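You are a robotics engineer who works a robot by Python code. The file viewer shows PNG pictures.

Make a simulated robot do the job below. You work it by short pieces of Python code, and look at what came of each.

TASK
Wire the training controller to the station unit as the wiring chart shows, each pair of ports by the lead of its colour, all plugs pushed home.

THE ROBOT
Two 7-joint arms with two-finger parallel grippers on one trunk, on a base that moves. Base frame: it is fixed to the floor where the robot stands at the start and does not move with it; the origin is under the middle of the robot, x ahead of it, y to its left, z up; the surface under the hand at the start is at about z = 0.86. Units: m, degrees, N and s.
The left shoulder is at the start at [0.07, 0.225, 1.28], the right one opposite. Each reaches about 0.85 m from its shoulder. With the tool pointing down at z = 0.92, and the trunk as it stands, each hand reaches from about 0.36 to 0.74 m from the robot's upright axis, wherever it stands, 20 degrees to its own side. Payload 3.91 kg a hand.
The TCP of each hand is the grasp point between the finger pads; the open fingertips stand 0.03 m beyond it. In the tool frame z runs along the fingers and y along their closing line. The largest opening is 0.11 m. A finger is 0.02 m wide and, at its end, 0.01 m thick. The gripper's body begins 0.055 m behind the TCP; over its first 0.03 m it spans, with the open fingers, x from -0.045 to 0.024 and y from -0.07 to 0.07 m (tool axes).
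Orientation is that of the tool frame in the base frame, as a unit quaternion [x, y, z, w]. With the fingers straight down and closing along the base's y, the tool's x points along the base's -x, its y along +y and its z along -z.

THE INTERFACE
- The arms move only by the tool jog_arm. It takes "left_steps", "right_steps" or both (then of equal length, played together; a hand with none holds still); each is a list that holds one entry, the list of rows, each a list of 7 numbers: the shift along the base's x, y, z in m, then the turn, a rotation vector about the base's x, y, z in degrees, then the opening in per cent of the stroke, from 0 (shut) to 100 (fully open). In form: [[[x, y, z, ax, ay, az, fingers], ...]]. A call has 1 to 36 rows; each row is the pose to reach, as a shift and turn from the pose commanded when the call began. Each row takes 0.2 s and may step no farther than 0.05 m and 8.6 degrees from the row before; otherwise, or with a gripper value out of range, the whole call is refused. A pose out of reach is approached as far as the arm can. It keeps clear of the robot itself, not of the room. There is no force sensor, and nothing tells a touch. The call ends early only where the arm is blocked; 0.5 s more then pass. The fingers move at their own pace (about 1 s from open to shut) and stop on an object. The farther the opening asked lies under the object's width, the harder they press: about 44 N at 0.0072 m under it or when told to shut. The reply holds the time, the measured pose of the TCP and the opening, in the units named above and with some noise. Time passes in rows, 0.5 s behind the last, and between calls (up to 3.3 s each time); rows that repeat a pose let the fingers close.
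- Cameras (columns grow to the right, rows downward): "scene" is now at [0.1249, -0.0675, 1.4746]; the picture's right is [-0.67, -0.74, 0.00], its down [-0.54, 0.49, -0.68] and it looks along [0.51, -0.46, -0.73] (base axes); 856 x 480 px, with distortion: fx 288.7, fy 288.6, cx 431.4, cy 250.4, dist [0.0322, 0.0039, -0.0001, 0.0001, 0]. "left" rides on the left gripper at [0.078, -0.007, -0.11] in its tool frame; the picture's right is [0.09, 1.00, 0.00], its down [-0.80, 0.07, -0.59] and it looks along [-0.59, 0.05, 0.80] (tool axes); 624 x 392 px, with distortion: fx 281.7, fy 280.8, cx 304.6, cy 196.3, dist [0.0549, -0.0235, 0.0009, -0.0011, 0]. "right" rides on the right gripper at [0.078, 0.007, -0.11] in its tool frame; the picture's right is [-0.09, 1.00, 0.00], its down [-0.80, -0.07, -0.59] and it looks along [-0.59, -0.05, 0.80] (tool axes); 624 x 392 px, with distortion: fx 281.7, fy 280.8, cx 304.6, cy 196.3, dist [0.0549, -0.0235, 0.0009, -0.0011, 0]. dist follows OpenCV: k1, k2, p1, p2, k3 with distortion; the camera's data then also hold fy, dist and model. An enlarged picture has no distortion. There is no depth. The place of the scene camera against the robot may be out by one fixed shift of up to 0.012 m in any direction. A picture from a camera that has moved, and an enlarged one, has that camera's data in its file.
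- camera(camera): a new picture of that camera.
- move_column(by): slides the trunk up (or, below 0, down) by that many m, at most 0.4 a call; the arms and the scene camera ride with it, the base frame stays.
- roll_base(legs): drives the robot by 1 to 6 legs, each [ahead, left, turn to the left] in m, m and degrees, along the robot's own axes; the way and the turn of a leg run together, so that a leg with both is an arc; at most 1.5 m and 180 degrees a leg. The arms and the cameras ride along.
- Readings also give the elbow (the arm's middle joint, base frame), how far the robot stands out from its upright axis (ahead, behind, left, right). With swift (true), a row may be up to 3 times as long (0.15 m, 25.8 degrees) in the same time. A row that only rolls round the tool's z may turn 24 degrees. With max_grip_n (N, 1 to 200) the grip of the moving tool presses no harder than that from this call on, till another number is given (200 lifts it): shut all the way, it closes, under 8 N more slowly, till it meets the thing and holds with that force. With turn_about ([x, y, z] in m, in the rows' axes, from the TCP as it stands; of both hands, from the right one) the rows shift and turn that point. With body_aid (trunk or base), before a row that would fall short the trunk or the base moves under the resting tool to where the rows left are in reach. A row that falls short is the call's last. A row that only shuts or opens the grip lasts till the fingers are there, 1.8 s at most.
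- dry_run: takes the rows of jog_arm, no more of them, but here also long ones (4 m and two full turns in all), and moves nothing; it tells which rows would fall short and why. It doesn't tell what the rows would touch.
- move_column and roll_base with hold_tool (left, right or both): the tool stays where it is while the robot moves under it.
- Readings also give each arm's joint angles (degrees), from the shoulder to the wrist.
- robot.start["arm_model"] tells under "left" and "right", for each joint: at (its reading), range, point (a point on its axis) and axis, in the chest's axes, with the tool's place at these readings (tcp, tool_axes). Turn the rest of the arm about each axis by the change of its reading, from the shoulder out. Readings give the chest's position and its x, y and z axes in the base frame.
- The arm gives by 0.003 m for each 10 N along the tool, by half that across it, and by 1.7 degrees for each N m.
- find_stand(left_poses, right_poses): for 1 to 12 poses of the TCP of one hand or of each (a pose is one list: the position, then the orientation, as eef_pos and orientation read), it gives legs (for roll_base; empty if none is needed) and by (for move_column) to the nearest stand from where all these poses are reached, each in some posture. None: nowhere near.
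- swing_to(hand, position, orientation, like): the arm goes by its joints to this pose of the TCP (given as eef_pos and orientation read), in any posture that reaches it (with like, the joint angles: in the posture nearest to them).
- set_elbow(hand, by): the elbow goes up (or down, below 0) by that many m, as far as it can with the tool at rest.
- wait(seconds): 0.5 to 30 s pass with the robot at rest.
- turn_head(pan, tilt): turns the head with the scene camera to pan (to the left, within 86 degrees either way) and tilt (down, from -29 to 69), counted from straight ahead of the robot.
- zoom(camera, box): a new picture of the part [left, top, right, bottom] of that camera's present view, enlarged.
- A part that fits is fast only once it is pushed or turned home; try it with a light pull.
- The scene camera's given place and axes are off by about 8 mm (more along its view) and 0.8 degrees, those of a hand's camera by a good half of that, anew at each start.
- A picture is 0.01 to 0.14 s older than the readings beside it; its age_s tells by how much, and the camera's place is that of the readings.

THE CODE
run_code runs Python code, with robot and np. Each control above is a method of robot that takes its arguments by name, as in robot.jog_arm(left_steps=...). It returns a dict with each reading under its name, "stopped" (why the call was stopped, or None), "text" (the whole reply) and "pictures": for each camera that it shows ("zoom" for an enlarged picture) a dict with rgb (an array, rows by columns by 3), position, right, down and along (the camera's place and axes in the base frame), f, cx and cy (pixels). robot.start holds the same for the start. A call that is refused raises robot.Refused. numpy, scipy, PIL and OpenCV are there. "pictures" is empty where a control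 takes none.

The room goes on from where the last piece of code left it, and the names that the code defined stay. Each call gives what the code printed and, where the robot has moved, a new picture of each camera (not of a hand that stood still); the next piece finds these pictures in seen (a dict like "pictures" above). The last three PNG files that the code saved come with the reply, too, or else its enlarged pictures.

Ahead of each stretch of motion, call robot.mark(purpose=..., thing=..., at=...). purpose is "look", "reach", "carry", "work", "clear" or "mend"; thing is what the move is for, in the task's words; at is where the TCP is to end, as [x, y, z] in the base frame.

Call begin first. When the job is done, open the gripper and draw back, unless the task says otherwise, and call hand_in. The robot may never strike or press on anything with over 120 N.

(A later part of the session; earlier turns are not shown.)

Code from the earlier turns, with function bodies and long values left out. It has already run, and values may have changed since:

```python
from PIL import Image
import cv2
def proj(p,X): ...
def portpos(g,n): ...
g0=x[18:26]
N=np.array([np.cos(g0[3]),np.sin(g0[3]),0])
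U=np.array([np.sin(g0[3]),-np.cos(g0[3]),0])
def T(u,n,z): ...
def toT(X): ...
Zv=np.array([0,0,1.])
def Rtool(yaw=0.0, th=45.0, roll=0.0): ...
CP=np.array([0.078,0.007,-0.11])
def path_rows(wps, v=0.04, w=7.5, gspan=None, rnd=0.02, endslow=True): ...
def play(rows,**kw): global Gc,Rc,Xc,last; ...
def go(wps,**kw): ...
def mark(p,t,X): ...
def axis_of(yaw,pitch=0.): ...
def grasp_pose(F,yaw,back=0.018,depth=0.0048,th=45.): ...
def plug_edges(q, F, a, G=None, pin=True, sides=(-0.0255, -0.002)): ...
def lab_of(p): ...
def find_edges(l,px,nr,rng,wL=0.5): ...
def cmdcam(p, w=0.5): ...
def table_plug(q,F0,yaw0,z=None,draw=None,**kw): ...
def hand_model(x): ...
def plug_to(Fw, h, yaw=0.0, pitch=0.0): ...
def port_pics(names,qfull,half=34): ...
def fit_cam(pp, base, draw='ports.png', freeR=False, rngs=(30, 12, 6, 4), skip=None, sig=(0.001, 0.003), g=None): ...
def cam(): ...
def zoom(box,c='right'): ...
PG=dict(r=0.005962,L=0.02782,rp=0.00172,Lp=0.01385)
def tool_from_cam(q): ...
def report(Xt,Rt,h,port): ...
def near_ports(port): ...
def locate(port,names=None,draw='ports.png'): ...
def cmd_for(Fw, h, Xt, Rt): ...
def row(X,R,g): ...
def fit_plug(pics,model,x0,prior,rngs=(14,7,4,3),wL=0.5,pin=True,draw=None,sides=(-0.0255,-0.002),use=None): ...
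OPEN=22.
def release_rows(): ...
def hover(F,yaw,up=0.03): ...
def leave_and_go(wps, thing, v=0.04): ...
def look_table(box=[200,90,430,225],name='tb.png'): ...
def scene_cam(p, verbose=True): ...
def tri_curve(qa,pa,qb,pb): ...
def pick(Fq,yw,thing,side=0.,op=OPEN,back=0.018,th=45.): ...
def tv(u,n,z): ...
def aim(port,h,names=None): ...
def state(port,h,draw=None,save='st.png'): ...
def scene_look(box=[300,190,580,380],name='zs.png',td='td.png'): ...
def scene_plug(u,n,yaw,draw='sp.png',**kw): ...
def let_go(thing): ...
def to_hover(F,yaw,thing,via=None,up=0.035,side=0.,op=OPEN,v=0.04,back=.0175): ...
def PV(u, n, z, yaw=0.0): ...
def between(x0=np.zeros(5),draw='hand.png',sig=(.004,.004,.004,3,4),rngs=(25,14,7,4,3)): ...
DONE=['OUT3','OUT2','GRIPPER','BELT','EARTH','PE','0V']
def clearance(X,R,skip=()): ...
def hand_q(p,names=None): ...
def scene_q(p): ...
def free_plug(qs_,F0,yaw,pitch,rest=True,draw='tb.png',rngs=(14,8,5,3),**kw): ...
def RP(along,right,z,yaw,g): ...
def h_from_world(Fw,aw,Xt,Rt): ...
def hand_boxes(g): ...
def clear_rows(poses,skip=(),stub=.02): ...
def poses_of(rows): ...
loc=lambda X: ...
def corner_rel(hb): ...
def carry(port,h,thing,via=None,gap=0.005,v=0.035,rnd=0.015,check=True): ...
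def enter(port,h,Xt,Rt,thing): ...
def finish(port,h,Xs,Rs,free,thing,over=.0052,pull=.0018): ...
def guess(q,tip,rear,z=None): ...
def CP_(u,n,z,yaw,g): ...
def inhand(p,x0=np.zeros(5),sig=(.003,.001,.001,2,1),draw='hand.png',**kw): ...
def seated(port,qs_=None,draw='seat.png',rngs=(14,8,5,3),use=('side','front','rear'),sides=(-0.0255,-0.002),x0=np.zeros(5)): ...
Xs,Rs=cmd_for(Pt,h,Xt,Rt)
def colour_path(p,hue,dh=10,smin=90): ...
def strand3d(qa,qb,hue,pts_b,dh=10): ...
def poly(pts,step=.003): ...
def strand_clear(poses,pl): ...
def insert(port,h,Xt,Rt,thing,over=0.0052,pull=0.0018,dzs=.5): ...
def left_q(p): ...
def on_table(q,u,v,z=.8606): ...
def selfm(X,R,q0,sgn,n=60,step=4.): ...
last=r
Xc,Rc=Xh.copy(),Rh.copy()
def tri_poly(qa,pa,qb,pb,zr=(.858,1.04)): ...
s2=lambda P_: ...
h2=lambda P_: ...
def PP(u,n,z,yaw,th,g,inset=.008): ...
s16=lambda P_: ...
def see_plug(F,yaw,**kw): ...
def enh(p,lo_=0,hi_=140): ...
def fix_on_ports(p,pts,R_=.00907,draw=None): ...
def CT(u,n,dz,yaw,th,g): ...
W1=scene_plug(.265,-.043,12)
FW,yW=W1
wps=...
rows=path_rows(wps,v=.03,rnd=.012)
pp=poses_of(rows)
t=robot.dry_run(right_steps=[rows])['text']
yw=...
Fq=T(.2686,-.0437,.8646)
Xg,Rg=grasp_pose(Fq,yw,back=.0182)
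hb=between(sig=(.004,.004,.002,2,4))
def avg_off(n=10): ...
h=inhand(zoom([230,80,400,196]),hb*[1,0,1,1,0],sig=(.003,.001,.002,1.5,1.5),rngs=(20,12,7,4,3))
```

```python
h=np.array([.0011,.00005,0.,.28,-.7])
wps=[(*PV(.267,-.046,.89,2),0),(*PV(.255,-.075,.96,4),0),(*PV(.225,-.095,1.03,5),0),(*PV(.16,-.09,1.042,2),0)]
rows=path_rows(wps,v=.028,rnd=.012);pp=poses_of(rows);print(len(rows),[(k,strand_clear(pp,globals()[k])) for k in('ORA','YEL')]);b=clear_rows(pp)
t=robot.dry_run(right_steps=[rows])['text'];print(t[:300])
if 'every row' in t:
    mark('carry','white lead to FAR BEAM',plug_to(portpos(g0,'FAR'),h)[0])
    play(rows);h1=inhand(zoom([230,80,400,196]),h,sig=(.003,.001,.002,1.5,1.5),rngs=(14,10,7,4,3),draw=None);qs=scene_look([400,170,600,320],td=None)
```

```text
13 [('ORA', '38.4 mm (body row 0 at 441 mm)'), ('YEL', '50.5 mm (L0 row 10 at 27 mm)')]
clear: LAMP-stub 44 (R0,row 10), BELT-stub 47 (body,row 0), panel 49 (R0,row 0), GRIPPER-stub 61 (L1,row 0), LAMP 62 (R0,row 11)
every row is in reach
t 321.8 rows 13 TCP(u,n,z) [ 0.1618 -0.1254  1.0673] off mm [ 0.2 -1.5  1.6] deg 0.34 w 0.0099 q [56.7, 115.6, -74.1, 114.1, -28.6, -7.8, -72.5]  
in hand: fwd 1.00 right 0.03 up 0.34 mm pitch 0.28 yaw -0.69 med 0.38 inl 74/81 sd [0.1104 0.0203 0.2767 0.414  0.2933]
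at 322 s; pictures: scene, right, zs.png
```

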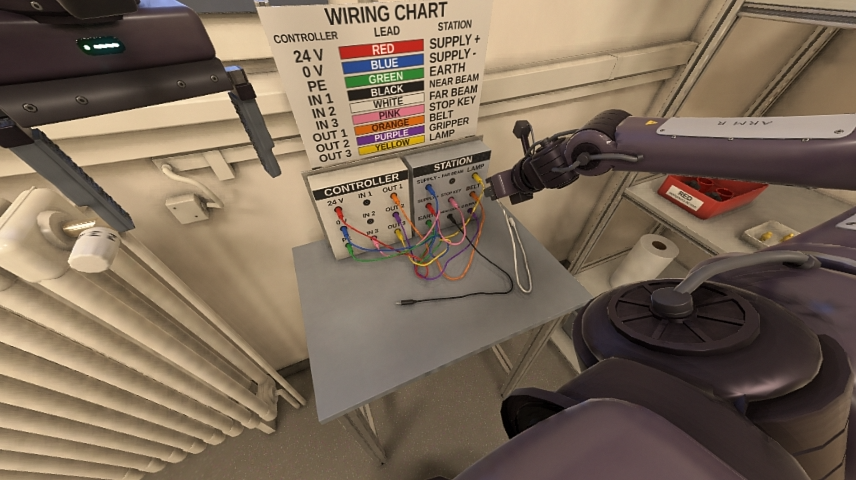

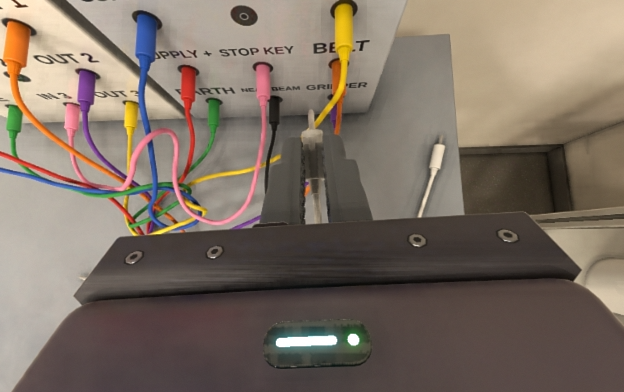

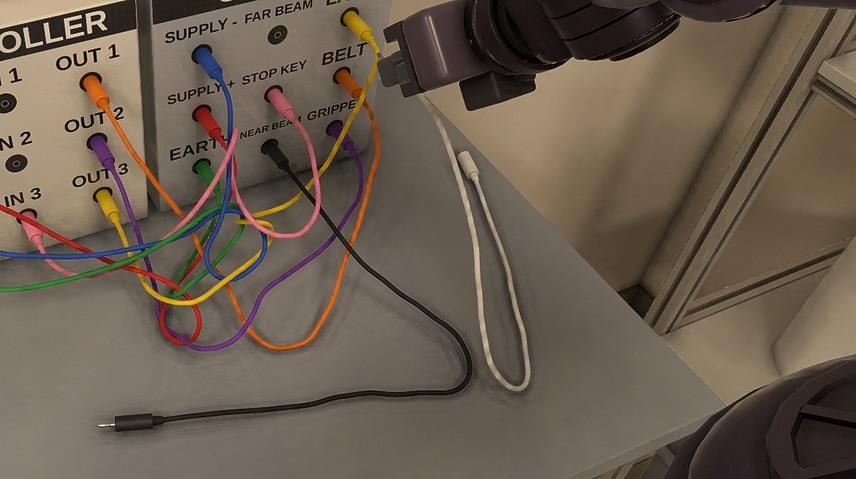

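```python
BIAS=-U*.0013
Xt,Rt,h=carry('FAR',h,'white lead to FAR BEAM',via=[PV(.122,-.062,1.031,0)],v=.02,rnd=.01)
qs=scene_look([400,170,600,320],td=None)
```

```text
clear: panel 24 (R0,row 7), LAMP-stub 40 (R0,row 0), SUP--stub 43 (L1,row 7), SUP- 45 (L0,row 7), LAMP 48 (R0,row 7)
t 323.9 rows 9 TCP(u,n,z) [ 0.1137 -0.053   1.0469] off mm [-0.6 -0.2  0.1] deg 0.28 w 0.0099 q [55.5, 97.7, -67.2, 103.8, -36.3, -16.7, -70.1]  
ports: SUP- 36 0.19; FAR 47 0.18; LAMP 36 0.21; SUP+ 37 0.04; STOP 0 -1.00; BELT 37 0.07; dx [ 0.7322  0.1095 -1.021 ] [-0.082  -0.0249 -0.0783] R 9.074729658099468
in hand: fwd 1.11 right -0.04 up 0.05 mm pitch 0.50 yaw -0.73 med 0.27 inl 78/81 sd [0.0548 0.023  0.1109 0.3841 0.3757]
tip-port (u,n,z) [-0.58 -5.81  0.52] face-port [ -0.55 -19.66   0.51] yaw 0.11 pitch 0.03
true-cmd [ 0.9574 -0.735   0.5761] [0.1385 0.1557 0.1438]
at 324 s; pictures: scene, right, ports.png, hand.png, zs.png
```

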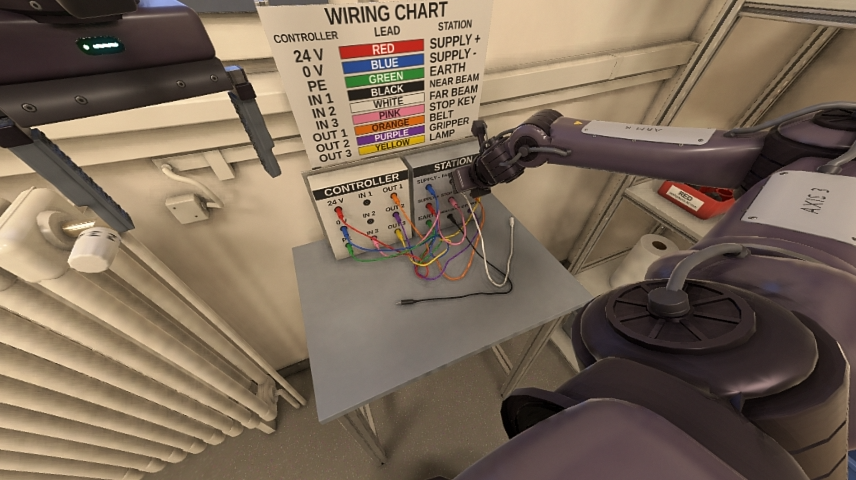

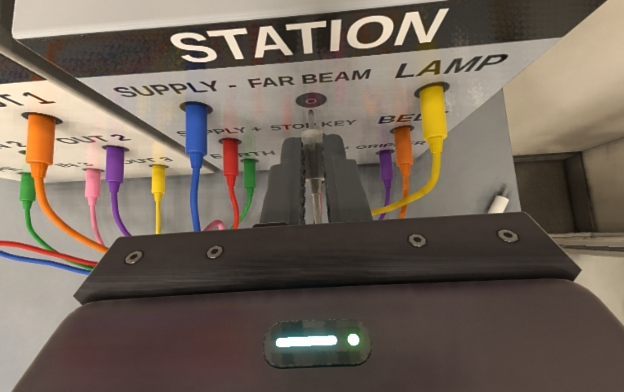

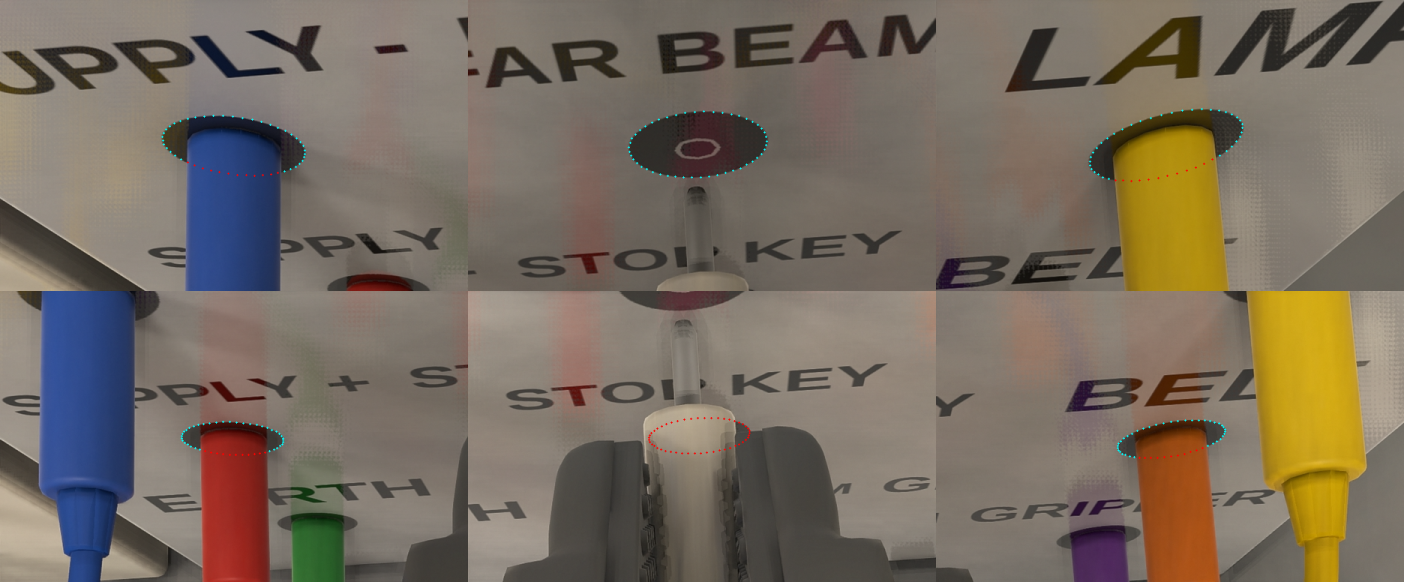

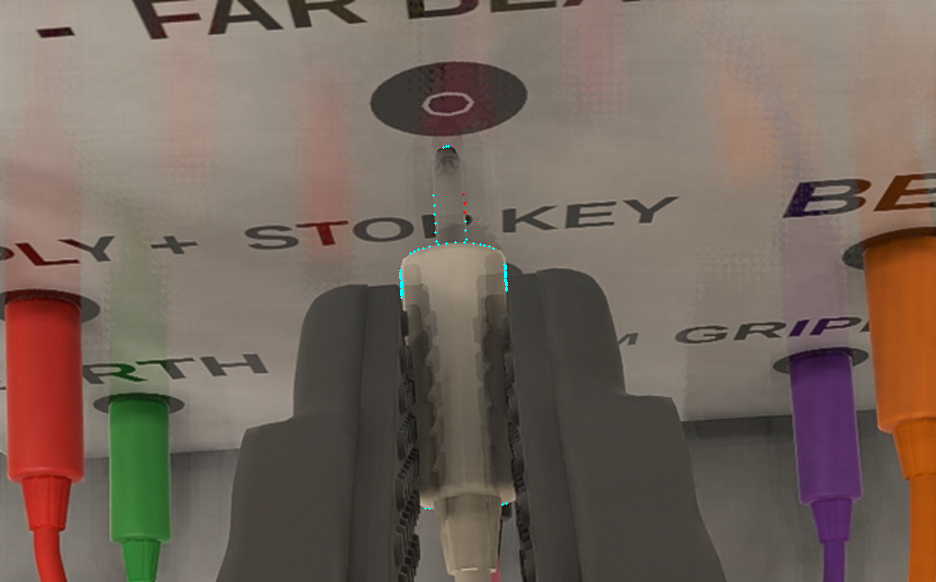

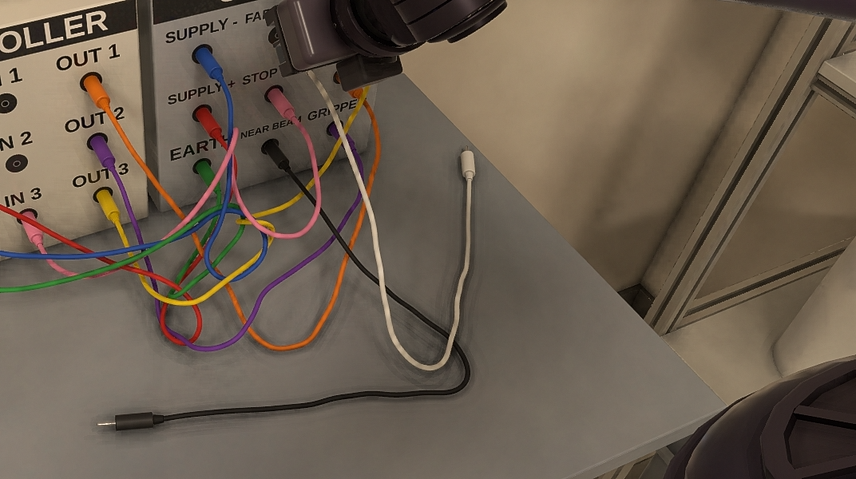

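```python
ok=insert('FAR',h,Xt,Rt,'white lead');print(ok,DONE)
qs=scene_look([400,170,600,320])
```

```text
t 326.1 rows 8 TCP(u,n,z) [ 0.1148 -0.034   1.0473] off mm [ 0.1 -6.2  1.6] deg 0.4 w 0.0099 q [56.0, 93.1, -65.5, 98.3, -38.8, -16.6, -71.9]  
ports: SUP- 36 0.22; FAR 30 0.20; LAMP 22 0.22; SUP+ 22 0.16; STOP 0 -1.00; BELT 37 0.06; dx [ 0.499   1.7469 -1.7798] [-0.2386  0.0449  0.0156] R 9.075936497022173
in hand: fwd 0.81 right -0.02 up 0.03 mm pitch 0.60 yaw -1.30 med 0.21 inl 64/81 sd [0.0564 0.0301 0.0967 0.2956 0.5105]
tip-port (u,n,z) [ 0.1  13.36  0.89] face-port [-0.07 -0.49  0.93] yaw -0.70 pitch -0.14
true-cmd [ 0.7513 -6.0254  2.2557]
PUSH gap 0.49 mm, deflection 5.29 mm
t 326.8 rows 2 TCP(u,n,z) [ 0.1148 -0.0342  1.0469] off mm [0.  0.6 0.3] deg 0.14 w 0.0099 q [55.6, 94.3, -65.7, 99.7, -37.7, -16.9, -71.4]  
ports: SUP- 36 0.20; FAR 31 0.19; LAMP 22 0.20; SUP+ 32 0.05; STOP 0 -1.00; BELT 37 0.06; dx [ 0.5528 -0.7235 -1.0089] [-0.0202  0.0271  0.0284] R 9.076449765330652
in hand: fwd 0.86 right -0.01 up 0.03 mm pitch 0.59 yaw -1.35 med 0.22 inl 66/81 sd [0.0543 0.03   0.0962 0.2943 0.5073]
tip-port (u,n,z) [ 0.12 13.4   0.95] face-port [-0.08 -0.45  0.88] yaw -0.82 pitch 0.29
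true-cmd [0.7183 0.7809 1.0534]
PULL gap 0.45 mm, deflection 1.52 mm
True ['OUT3', 'OUT2', 'GRIPPER', 'BELT', 'EARTH', 'PE', '0V', '24V', 'SUP+', 'OUT1', 'LAMP', 'SUP-', 'IN3', 'NEAR', 'STOP', 'FAR']
at 327 s; pictures: scene, right, st1.png, zs.png, td.png
```

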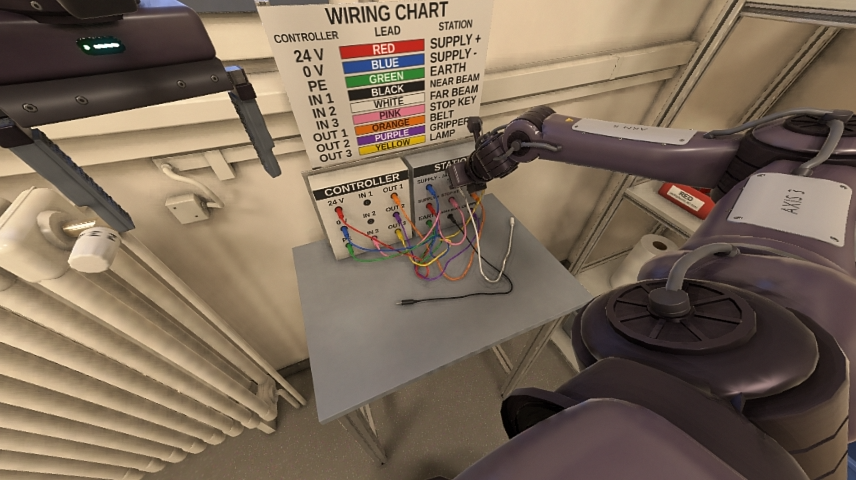

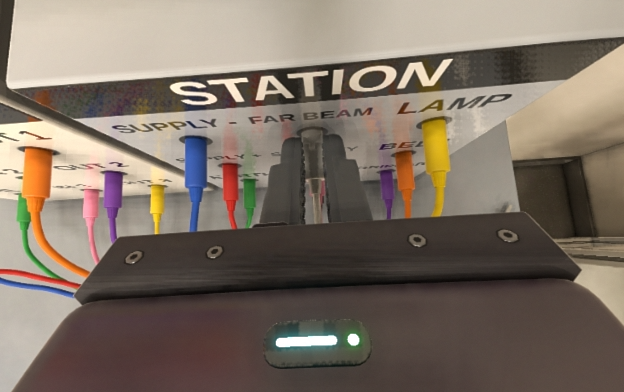

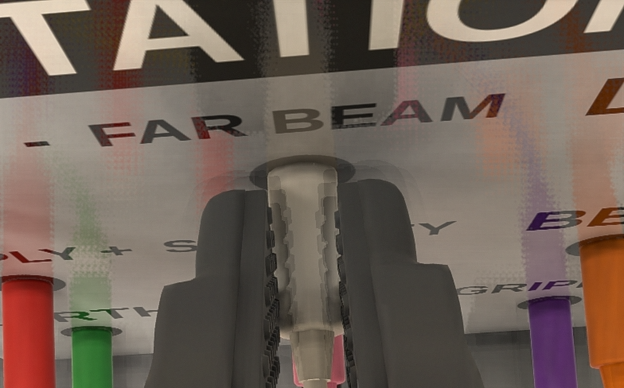

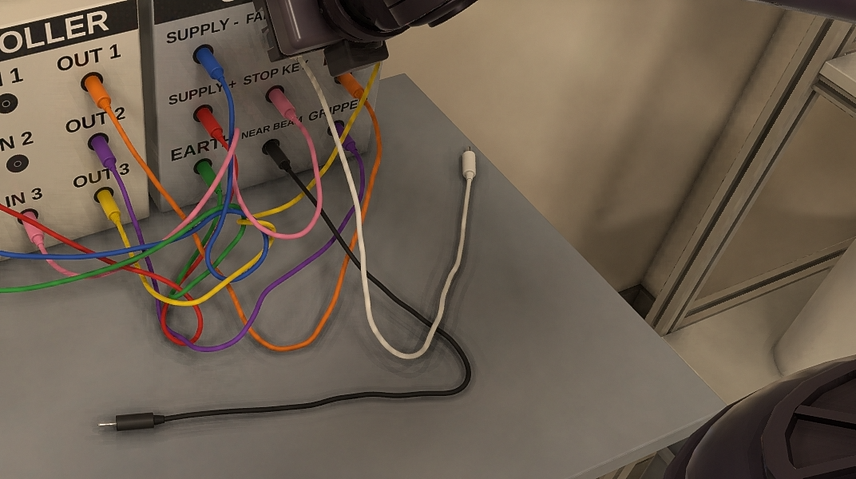

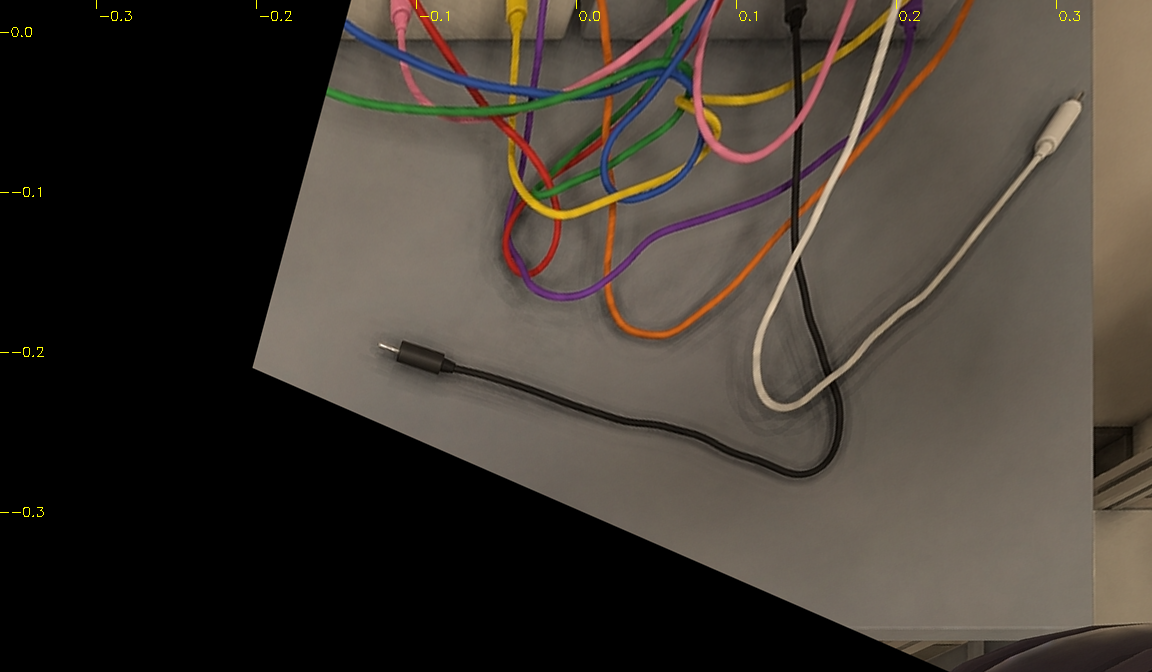

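```python
FW,yW=scene_plug(.311,-.05,-35)
yt=yW+9;Xg,Rg=grasp_pose(FW-axis_of(yW)*.0178,yt,back=0)
print([(k,strand_clear([(Xg+Zv*z_,Rg,20) for z_ in(0,.03,.06,.09)],globals()[k])) for k in('ORA','YEL','PUR')]);b=clear_rows([(Xg+Zv*z_,Rg,20) for z_ in(0,.03,.06,.09)])
let_go('white lead')
wps=[(Xc-N*.028+Zv*.028,Rc,OPEN),(T(.15,-.11,1.095),Rtool(-3),OPEN),(T(.265,-.135,1.03),Rtool(-15),OPEN),(Xg+Zv*.06-axis_of(yt)*.015,Rg,OPEN),(Xg+Zv*.028,Rg,OPEN)]
rows=path_rows(wps,v=.03,rnd=.012);pp=poses_of(rows);print(len(rows),[(k,strand_clear(pp[3:]+[(Xg,Rg,16)],globals()[k])) for k in('ORA','YEL','PUR')]);b=clear_rows(pp[3:]+[(Xg,Rg,16)])
t=robot.dry_run(right_steps=[rows])['text'];print(t[:300])
if 'every row' in t and min(v_[0] for v_ in b.values())>.008:
    mark('reach','white lead, loose plug',Xg)
    play(rows);Fq,yw=see_plug(FW,yW);qs=scene_look([380,170,560,300],td=None)
```

```text
scene plug [ 0.3093 -0.0493  0.865 ] -33.5 0.07449022209067266 66 66
[('ORA', '40.3 mm (body row 0 at 465 mm)'), ('YEL', '43.0 mm (body row 2 at 27 mm)'), ('PUR', '42.1 mm (body row 0 at 39 mm)')]
clear: LAMP-stub 37 (body,row 3), BELT-stub 37 (body,row 1), panel 43 (L0,row 0), GRIPPER-stub 44 (body,row 0), LAMP 48 (body,row 3)
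t 327.8 rows 1 TCP(u,n,z) [ 0.1155 -0.0351  1.0467] off mm [ 0.7 -1.2  0.1] deg 0.16 w 0.024 q [55.6, 94.3, -65.8, 99.8, -37.7, -16.8, -71.3]  
17 [('ORA', '40.3 mm (body row 14 at 465 mm)'), ('YEL', '43.6 mm (body row 10 at 27 mm)'), ('PUR', '42.1 mm (body row 14 at 39 mm)')]
clear: FAR-stub 36 (L0,row 0), BELT-stub 37 (body,row 13), LAMP-stub 40 (L0,row 4), panel 42 (L0,row 13), GRIPPER-stub 44 (body,row 14)
every row is in reach
t 331.7 rows 17 TCP(u,n,z) [ 0.2925 -0.0791  0.917 ] off mm [-0.7 -1.4  0.4] deg 0.24 w 0.024 q [51.7, 93.7, -89.7, 82.3, -14.7, -18.3, -58.9]  
plug [ 0.3091 -0.0473  0.8653] -33.63 med 0.11 inl 81/81
scene ports 2 rms 0.012596817755850226
at 332 s; pictures: scene, right, tb.png, zs.png
```

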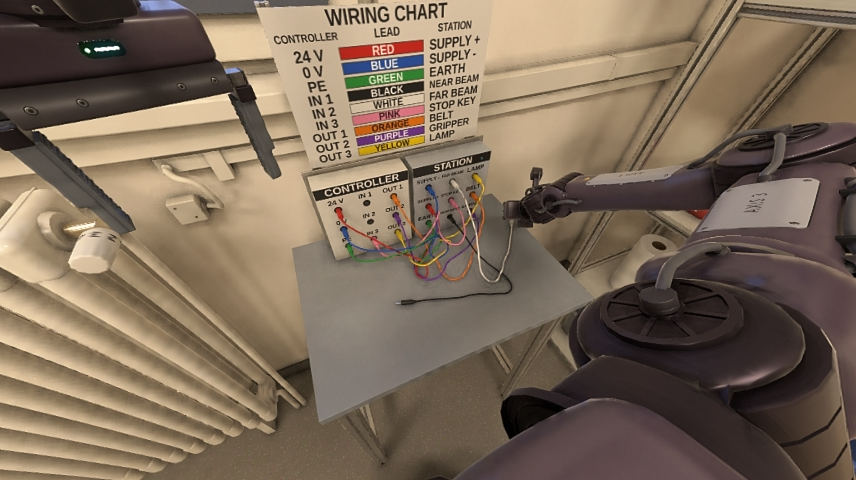

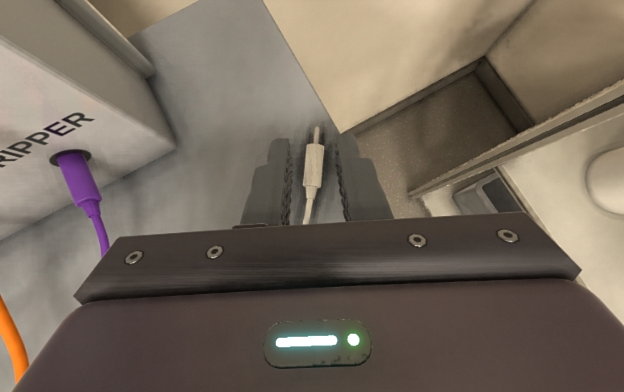

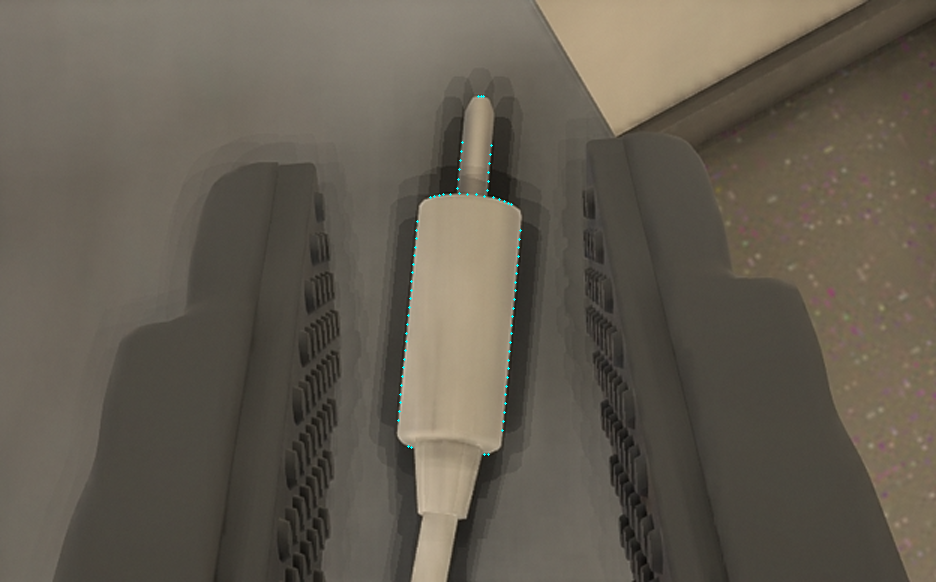

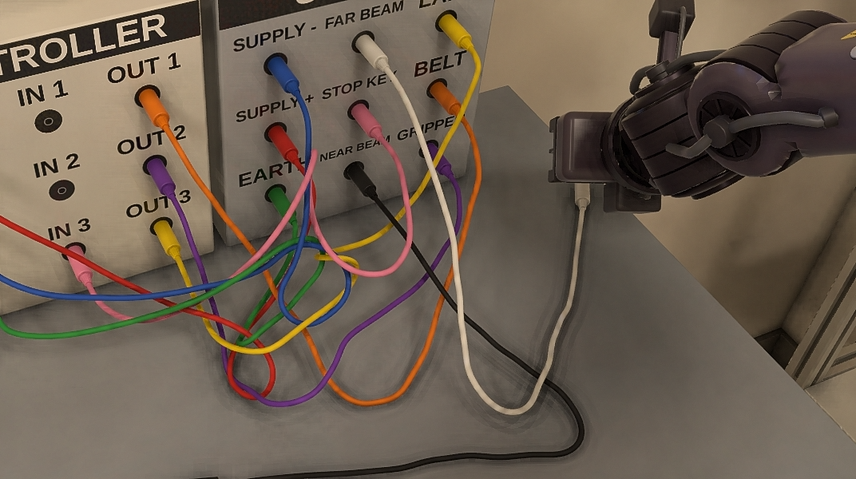

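```python
Fq=T(.3090,-.0477,.8646);Xg,Rg=grasp_pose(Fq,yw,back=.0182);b=clear_rows([(Xg,Rg,OPEN)])
go([(Xg+Zv*.014,Rg,OPEN),(Xg,Rg,OPEN)],v=.016,rnd=.003)
hb=between(sig=(.004,.004,.002,2,4));corner_rel(hb)
if abs(hb[0]-.001)<.0015 and abs(hb[1])<.002:
    play([row(Xc,Rc,0)])
    h=inhand(zoom([230,80,400,196]),hb*[1,0,1,1,0],sig=(.003,.001,.002,1.5,1.5),rngs=(20,12,7,4,3));corner_rel(h)
```

```text
clear: BELT-stub 27 (body,row 0), GRIPPER-stub 30 (body,row 0), panel 39 (L0,row 0), BELT 40 (body,row 0), GRIPPER 46 (body,row 0)
t 332.9 rows 4 TCP(u,n,z) [ 0.2925 -0.077   0.888 ] off mm [ 1.9 -1.7 -0.2] deg 0.21 w 0.024 q [50.6, 87.8, -89.8, 78.4, -17.8, -25.6, -50.6]  
between: fwd 0.17 right -2.09 up 0.29 mm pitch 0.14 yaw -0.20 med 0.06 inl 81/81
low corner along -18.2 up -5.2
front corner along -4.6 up 8.4
at 333 s; pictures: scene, right, hand.png
```

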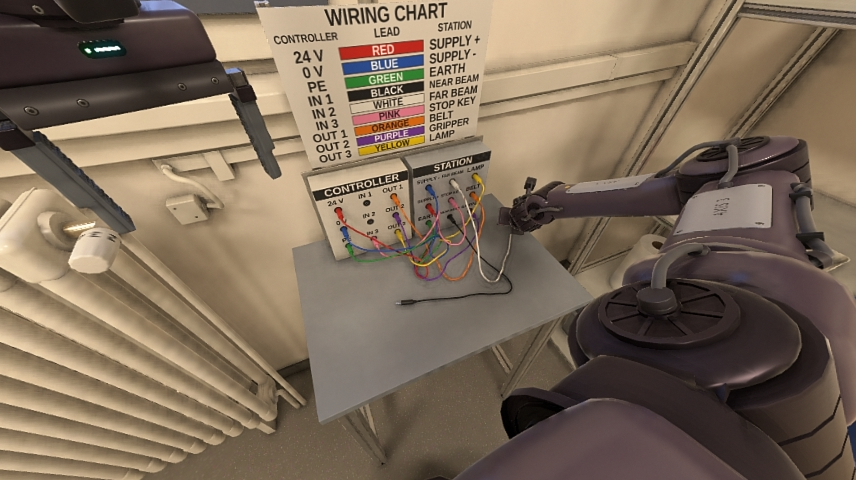

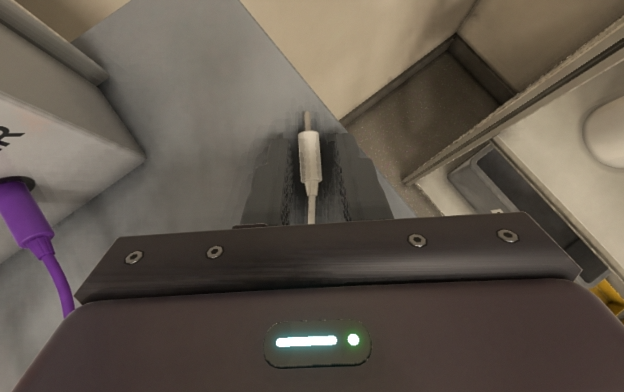

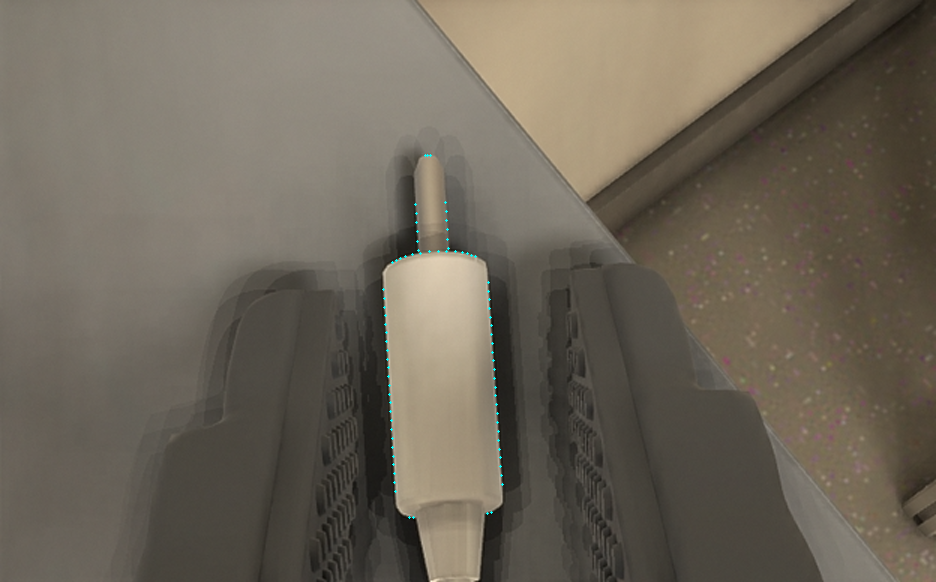

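```python
a_=axis_of(yw);rt_=np.cross(a_,Zv);X1=Xc-rt_*.0018-a_*.0006
play([row(X1,Rc,OPEN),row(X1,Rc,0)])
h=inhand(zoom([230,80,400,196]),np.array([.0008,0,.0003,0,0]),sig=(.003,.001,.002,1.5,1.5),rngs=(20,12,7,4,3));corner_rel(h)
wps=[(*PV(.305,-.055,.89,-32),0),(*PV(.265,-.12,.96,-20),0),(*PV(.18,-.185,1.0,-6),0),(*PV(.04,-.2,1.008,7),0),(*PV(-.085,-.16,.998,9),0),(*PV(-.114,-.075,.998,1),0)]
rows=path_rows(wps,v=.034,rnd=.015);pp=poses_of(rows);print(len(rows),[(k,strand_clear(pp,globals()[k])) for k in('ORA','YEL','BLUE','GRN','RED')]);b=clear_rows(pp)
t=robot.dry_run(right_steps=[rows])['text'];print(t[:300])
if 'every row' in t and last['right_grip_width']>.009:
    mark('carry','white lead to IN 2',plug_to(portpos(g0,'IN2'),h)[0])
    play(rows);h1=inhand(zoom([230,80,400,196]),h,sig=(.003,.001,.002,1.5,1.5),rngs=(14,10,7,4,3),draw=None);qs=scene_look([335,190,555,350],td=None)
```

```text
t 333.8 rows 2 TCP(u,n,z) [ 0.2894 -0.0761  0.8878] off mm [ 0.6 -1.3 -0.4] deg 0.27 w 0.01 q [50.7, 87.7, -89.6, 78.6, -18.2, -25.8, -50.6]  
in hand: fwd 1.43 right 0.15 up -0.24 mm pitch 0.67 yaw -1.02 med 0.13 inl 81/81 sd [0.1173 0.0177 0.2858 0.4082 0.2692]
low corner along -19.5 up -4.5
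front corner along -5.7 up 8.9
24 [('ORA', '27.0 mm (body row 0 at 423 mm)'), ('YEL', '38.6 mm (body row 0 at 36 mm)'), ('BLUE', '35.2 mm (R0 row 22 at 123 mm)'), ('GRN', '45.5 mm (R0 row 21 at 168 mm)'), ('RED', '26.4 mm (L0 row 23 at 66 mm)')]
clear: BELT-stub 28 (body,row 0), GRIPPER-stub 36 (body,row 0), BELT 39 (body,row 0), LAMP-stub 44 (body,row 1), panel 45 (L0,row 0)
every row is in reach
t 339.1 rows 24 TCP(u,n,z) [-0.1122 -0.1092  1.024 ] off mm [ 0.7 -0.2  1.8] deg 0.25 w 0.01 q [63.2, 70.8, -70.5, 117.9, -60.3, -47.8, -41.9]  
in hand: fwd 1.19 right 0.16 up 0.13 mm pitch 0.59 yaw -1.65 med 0.42 inl 81/81 sd [0.1229 0.02   0.3021 0.4111 0.281 ]
at 339 s; pictures: scene, right, hand.png, zs.png
```

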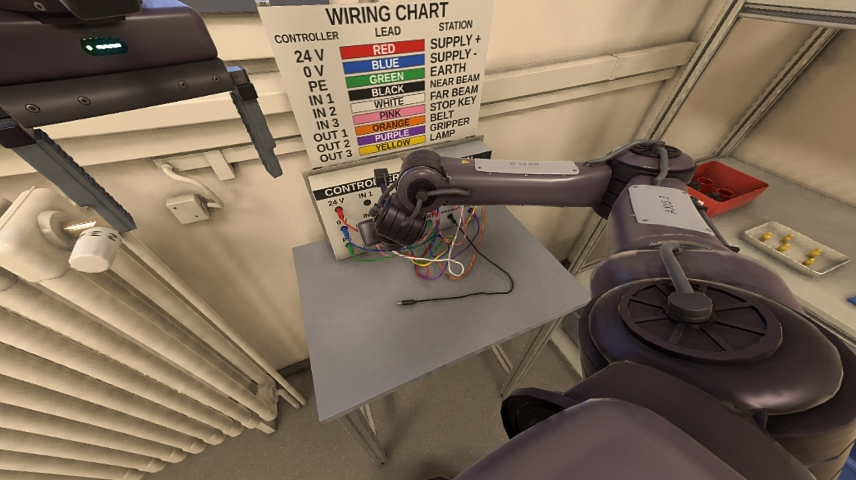

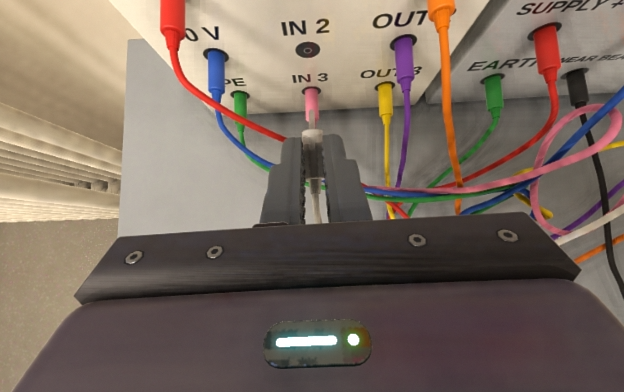

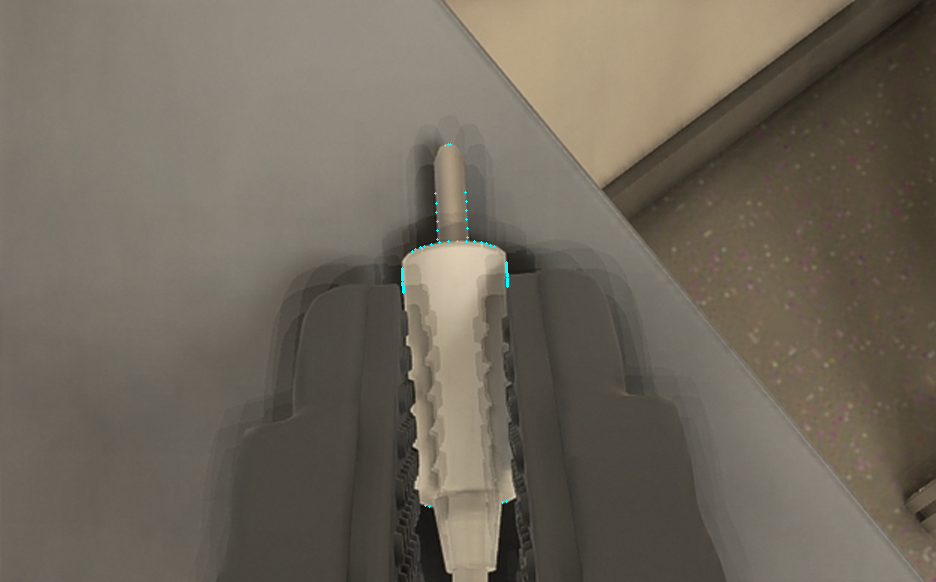

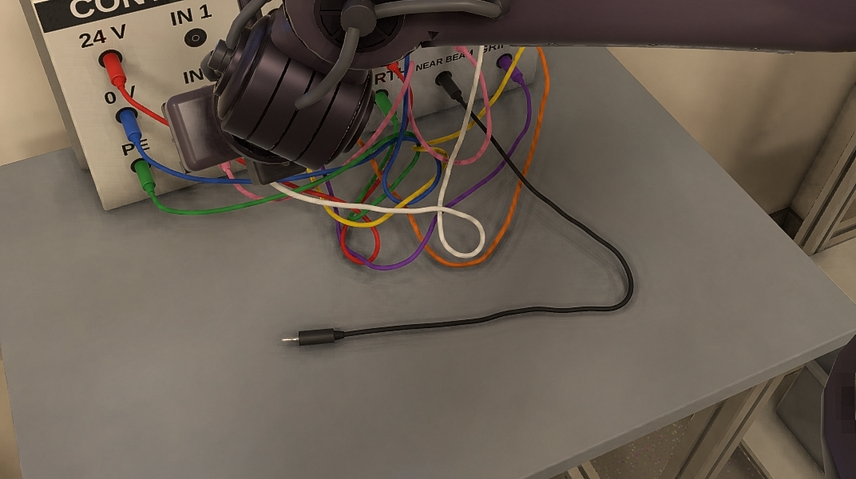

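```python
h=np.array([.0015,.00015,-.00055,.6,-1.2]);BIAS=-U*.0003
Pt=portpos(g0,'IN2');Xp,Rp=plug_to(Pt-N*(PG['Lp']+.005),h);Xp=Xp+BIAS
rows=path_rows([(Xp+Zv*.028-N*.022,Rp,0),(Xp+Zv*.004-N*.003,Rp,0)],v=.016,rnd=.006)+[row(Xp+Zv*.001-N*.001,Rp,0),row(Xp,Rp,0)]
b=clear_rows(poses_of(rows));play(rows)
Xt,Rt,h=aim('IN2',h)
pl=zoom([100,120,204,185],'left');Image.fromarray(cv2.resize(pl['rgb'],None,fx=2,fy=2,interpolation=cv2.INTER_CUBIC)).save('l.png')
```

```text
clear: OUT1-stub 24 (body,row 8), panel 24 (R0,row 8), 24V-stub 26 (body,row 8), OUT1 39 (body,row 8), 24V 42 (body,row 8)
t 341.1 rows 9 TCP(u,n,z) [-0.1144 -0.054   0.989 ] off mm [ 0.6 -1.   1.7] deg 0.35 w 0.01 q [61.4, 65.2, -72.8, 104.4, -48.4, -46.0, -54.4]  
ports: 0V 37 0.18; 24V 35 0.26; IN2 48 0.26; IN1 44 0.30; OUT2 37 0.19; OUT1 13 0.59; PE 36 0.05; IN3 0 -1.00; OUT3 37 0.16; dx [ 0.0648  0.1278 -0.8736] [-0.1974  0.0294 -0.1499] R 9.080947750358202
in hand: fwd 1.40 right 0.07 up -0.56 mm pitch 1.63 yaw -2.59 med 0.48 inl 71/81 sd [0.0637 0.0251 0.1163 0.4217 0.3462]
tip-port (u,n,z) [ 1.09 -6.65  1.11] face-port [  0.82 -20.49   0.97] yaw -1.11 pitch 0.61
true-cmd [ 1.3555 -1.3577  1.2285] [0.1212 0.4053 0.2791]
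at 341 s; pictures: scene, right, ports.png, hand.png, l.png
```

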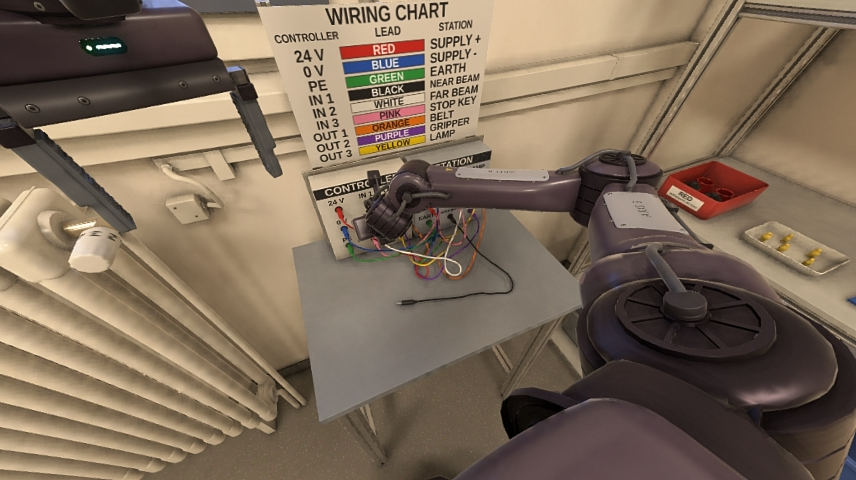

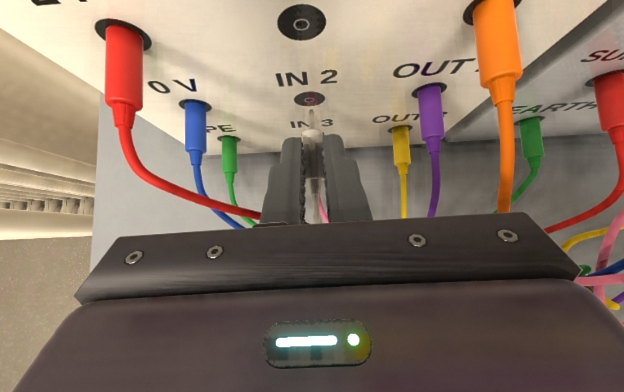

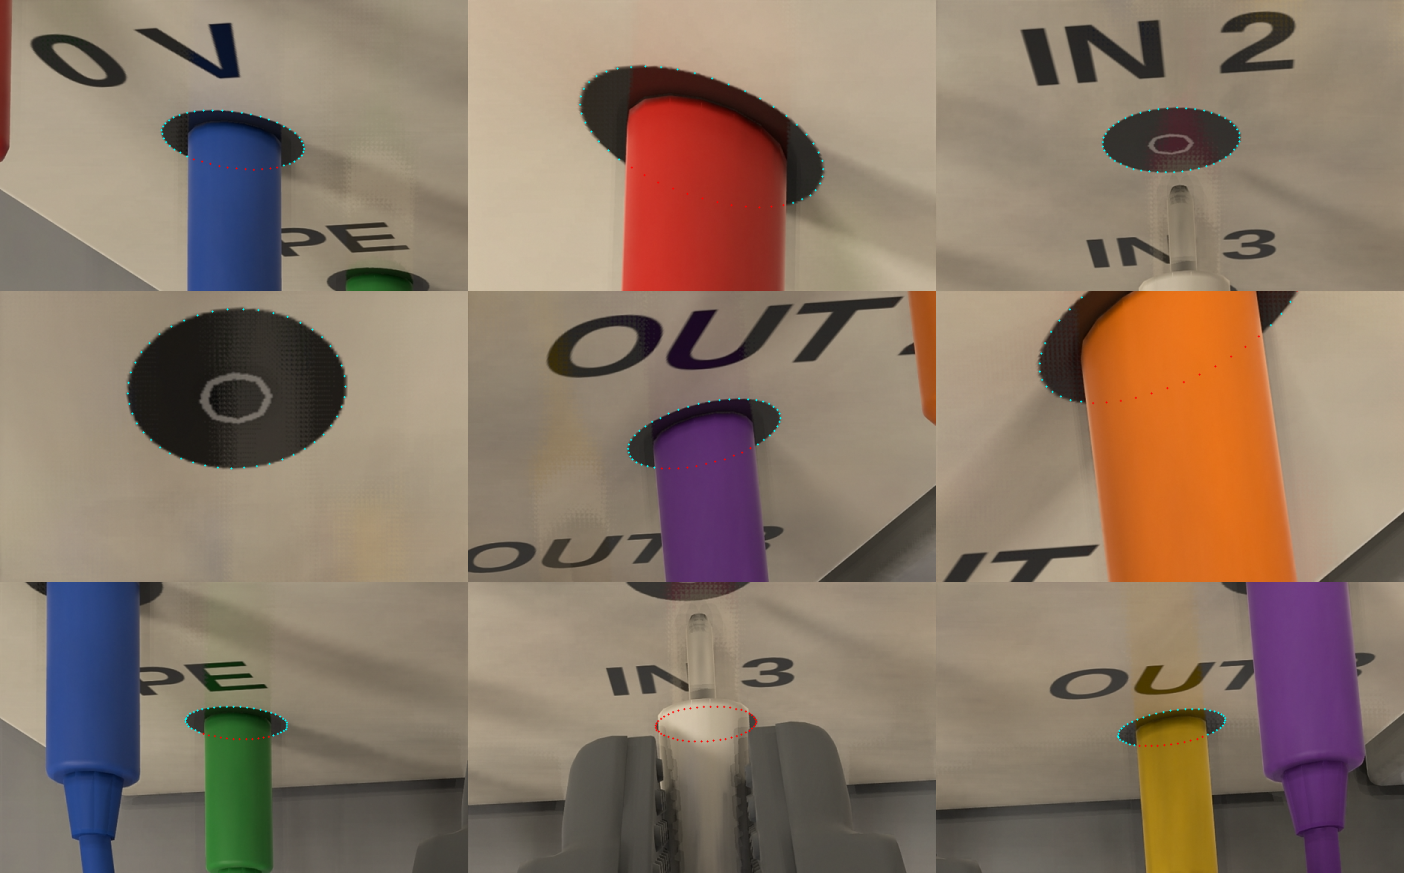

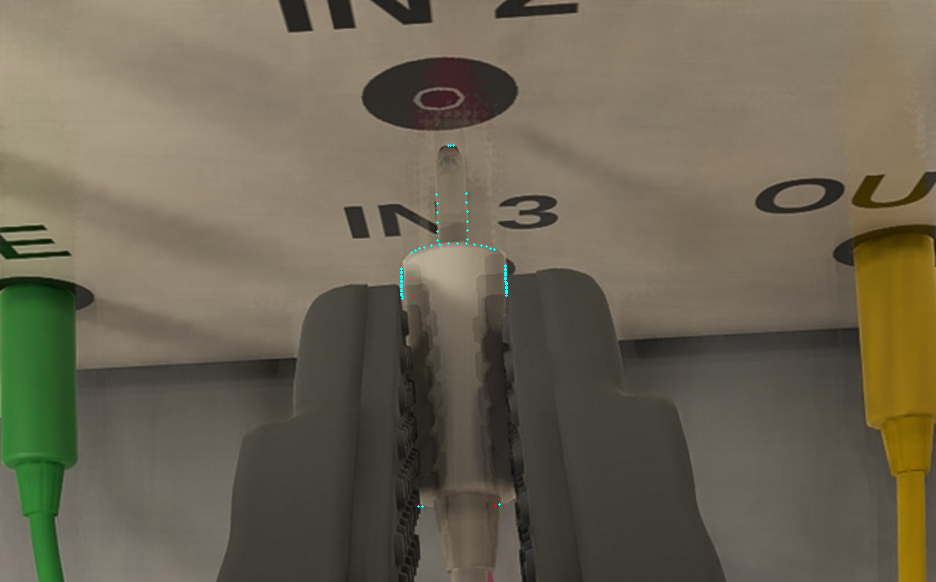

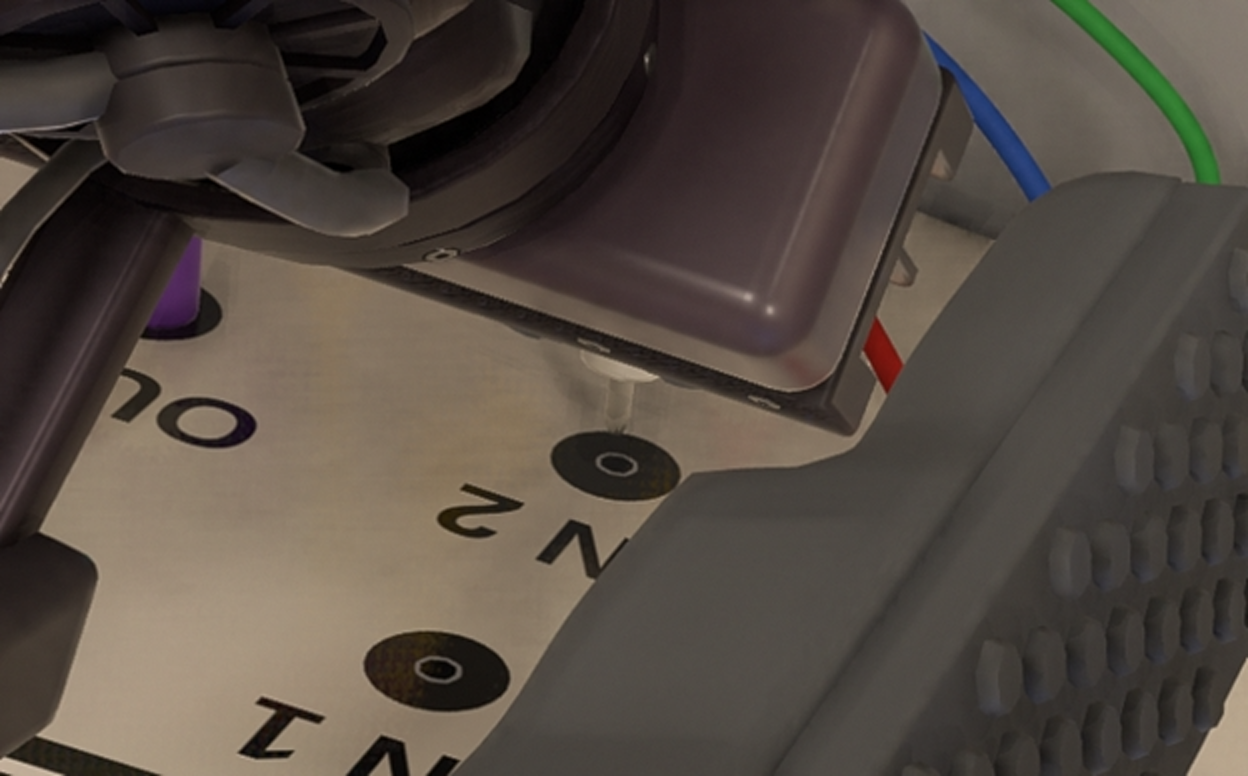

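```python
ql=fix_on_ports(pl,dict(IN2=(307.3,231.8),IN1=(217.8,334.8),OUT2=(88.5,156)))
ims=[]
for up_ in(-.0018,-.0006,.0006):
    hh=np.array([.0014+(-.0006-up_)*.3,.0001,up_,.8,-1.7])
    Ft,at,_=hand_model(hh);Fw=Xt+Rt@Ft;aw=Rt@at
    im=cv2.resize(enh(pl,40,170)[160:260,260:360],None,fx=5,fy=5,interpolation=cv2.INTER_CUBIC)
    for a in np.r_[proj(ql,plug_edges(ql,Fw,aw,PG)[0]),proj(ql,ql['_C'])]: cv2.circle(im,(int(round((a[0]-260)*5+2)),int(round((a[1]-160)*5+2))),1,(255,0,0),-1)
    ims.append(im)
Image.fromarray(np.hstack(ims)).save('k.png')
```

```text
ports fit n 127 med 0.10688848798922046
at 341 s; pictures: k.png
```

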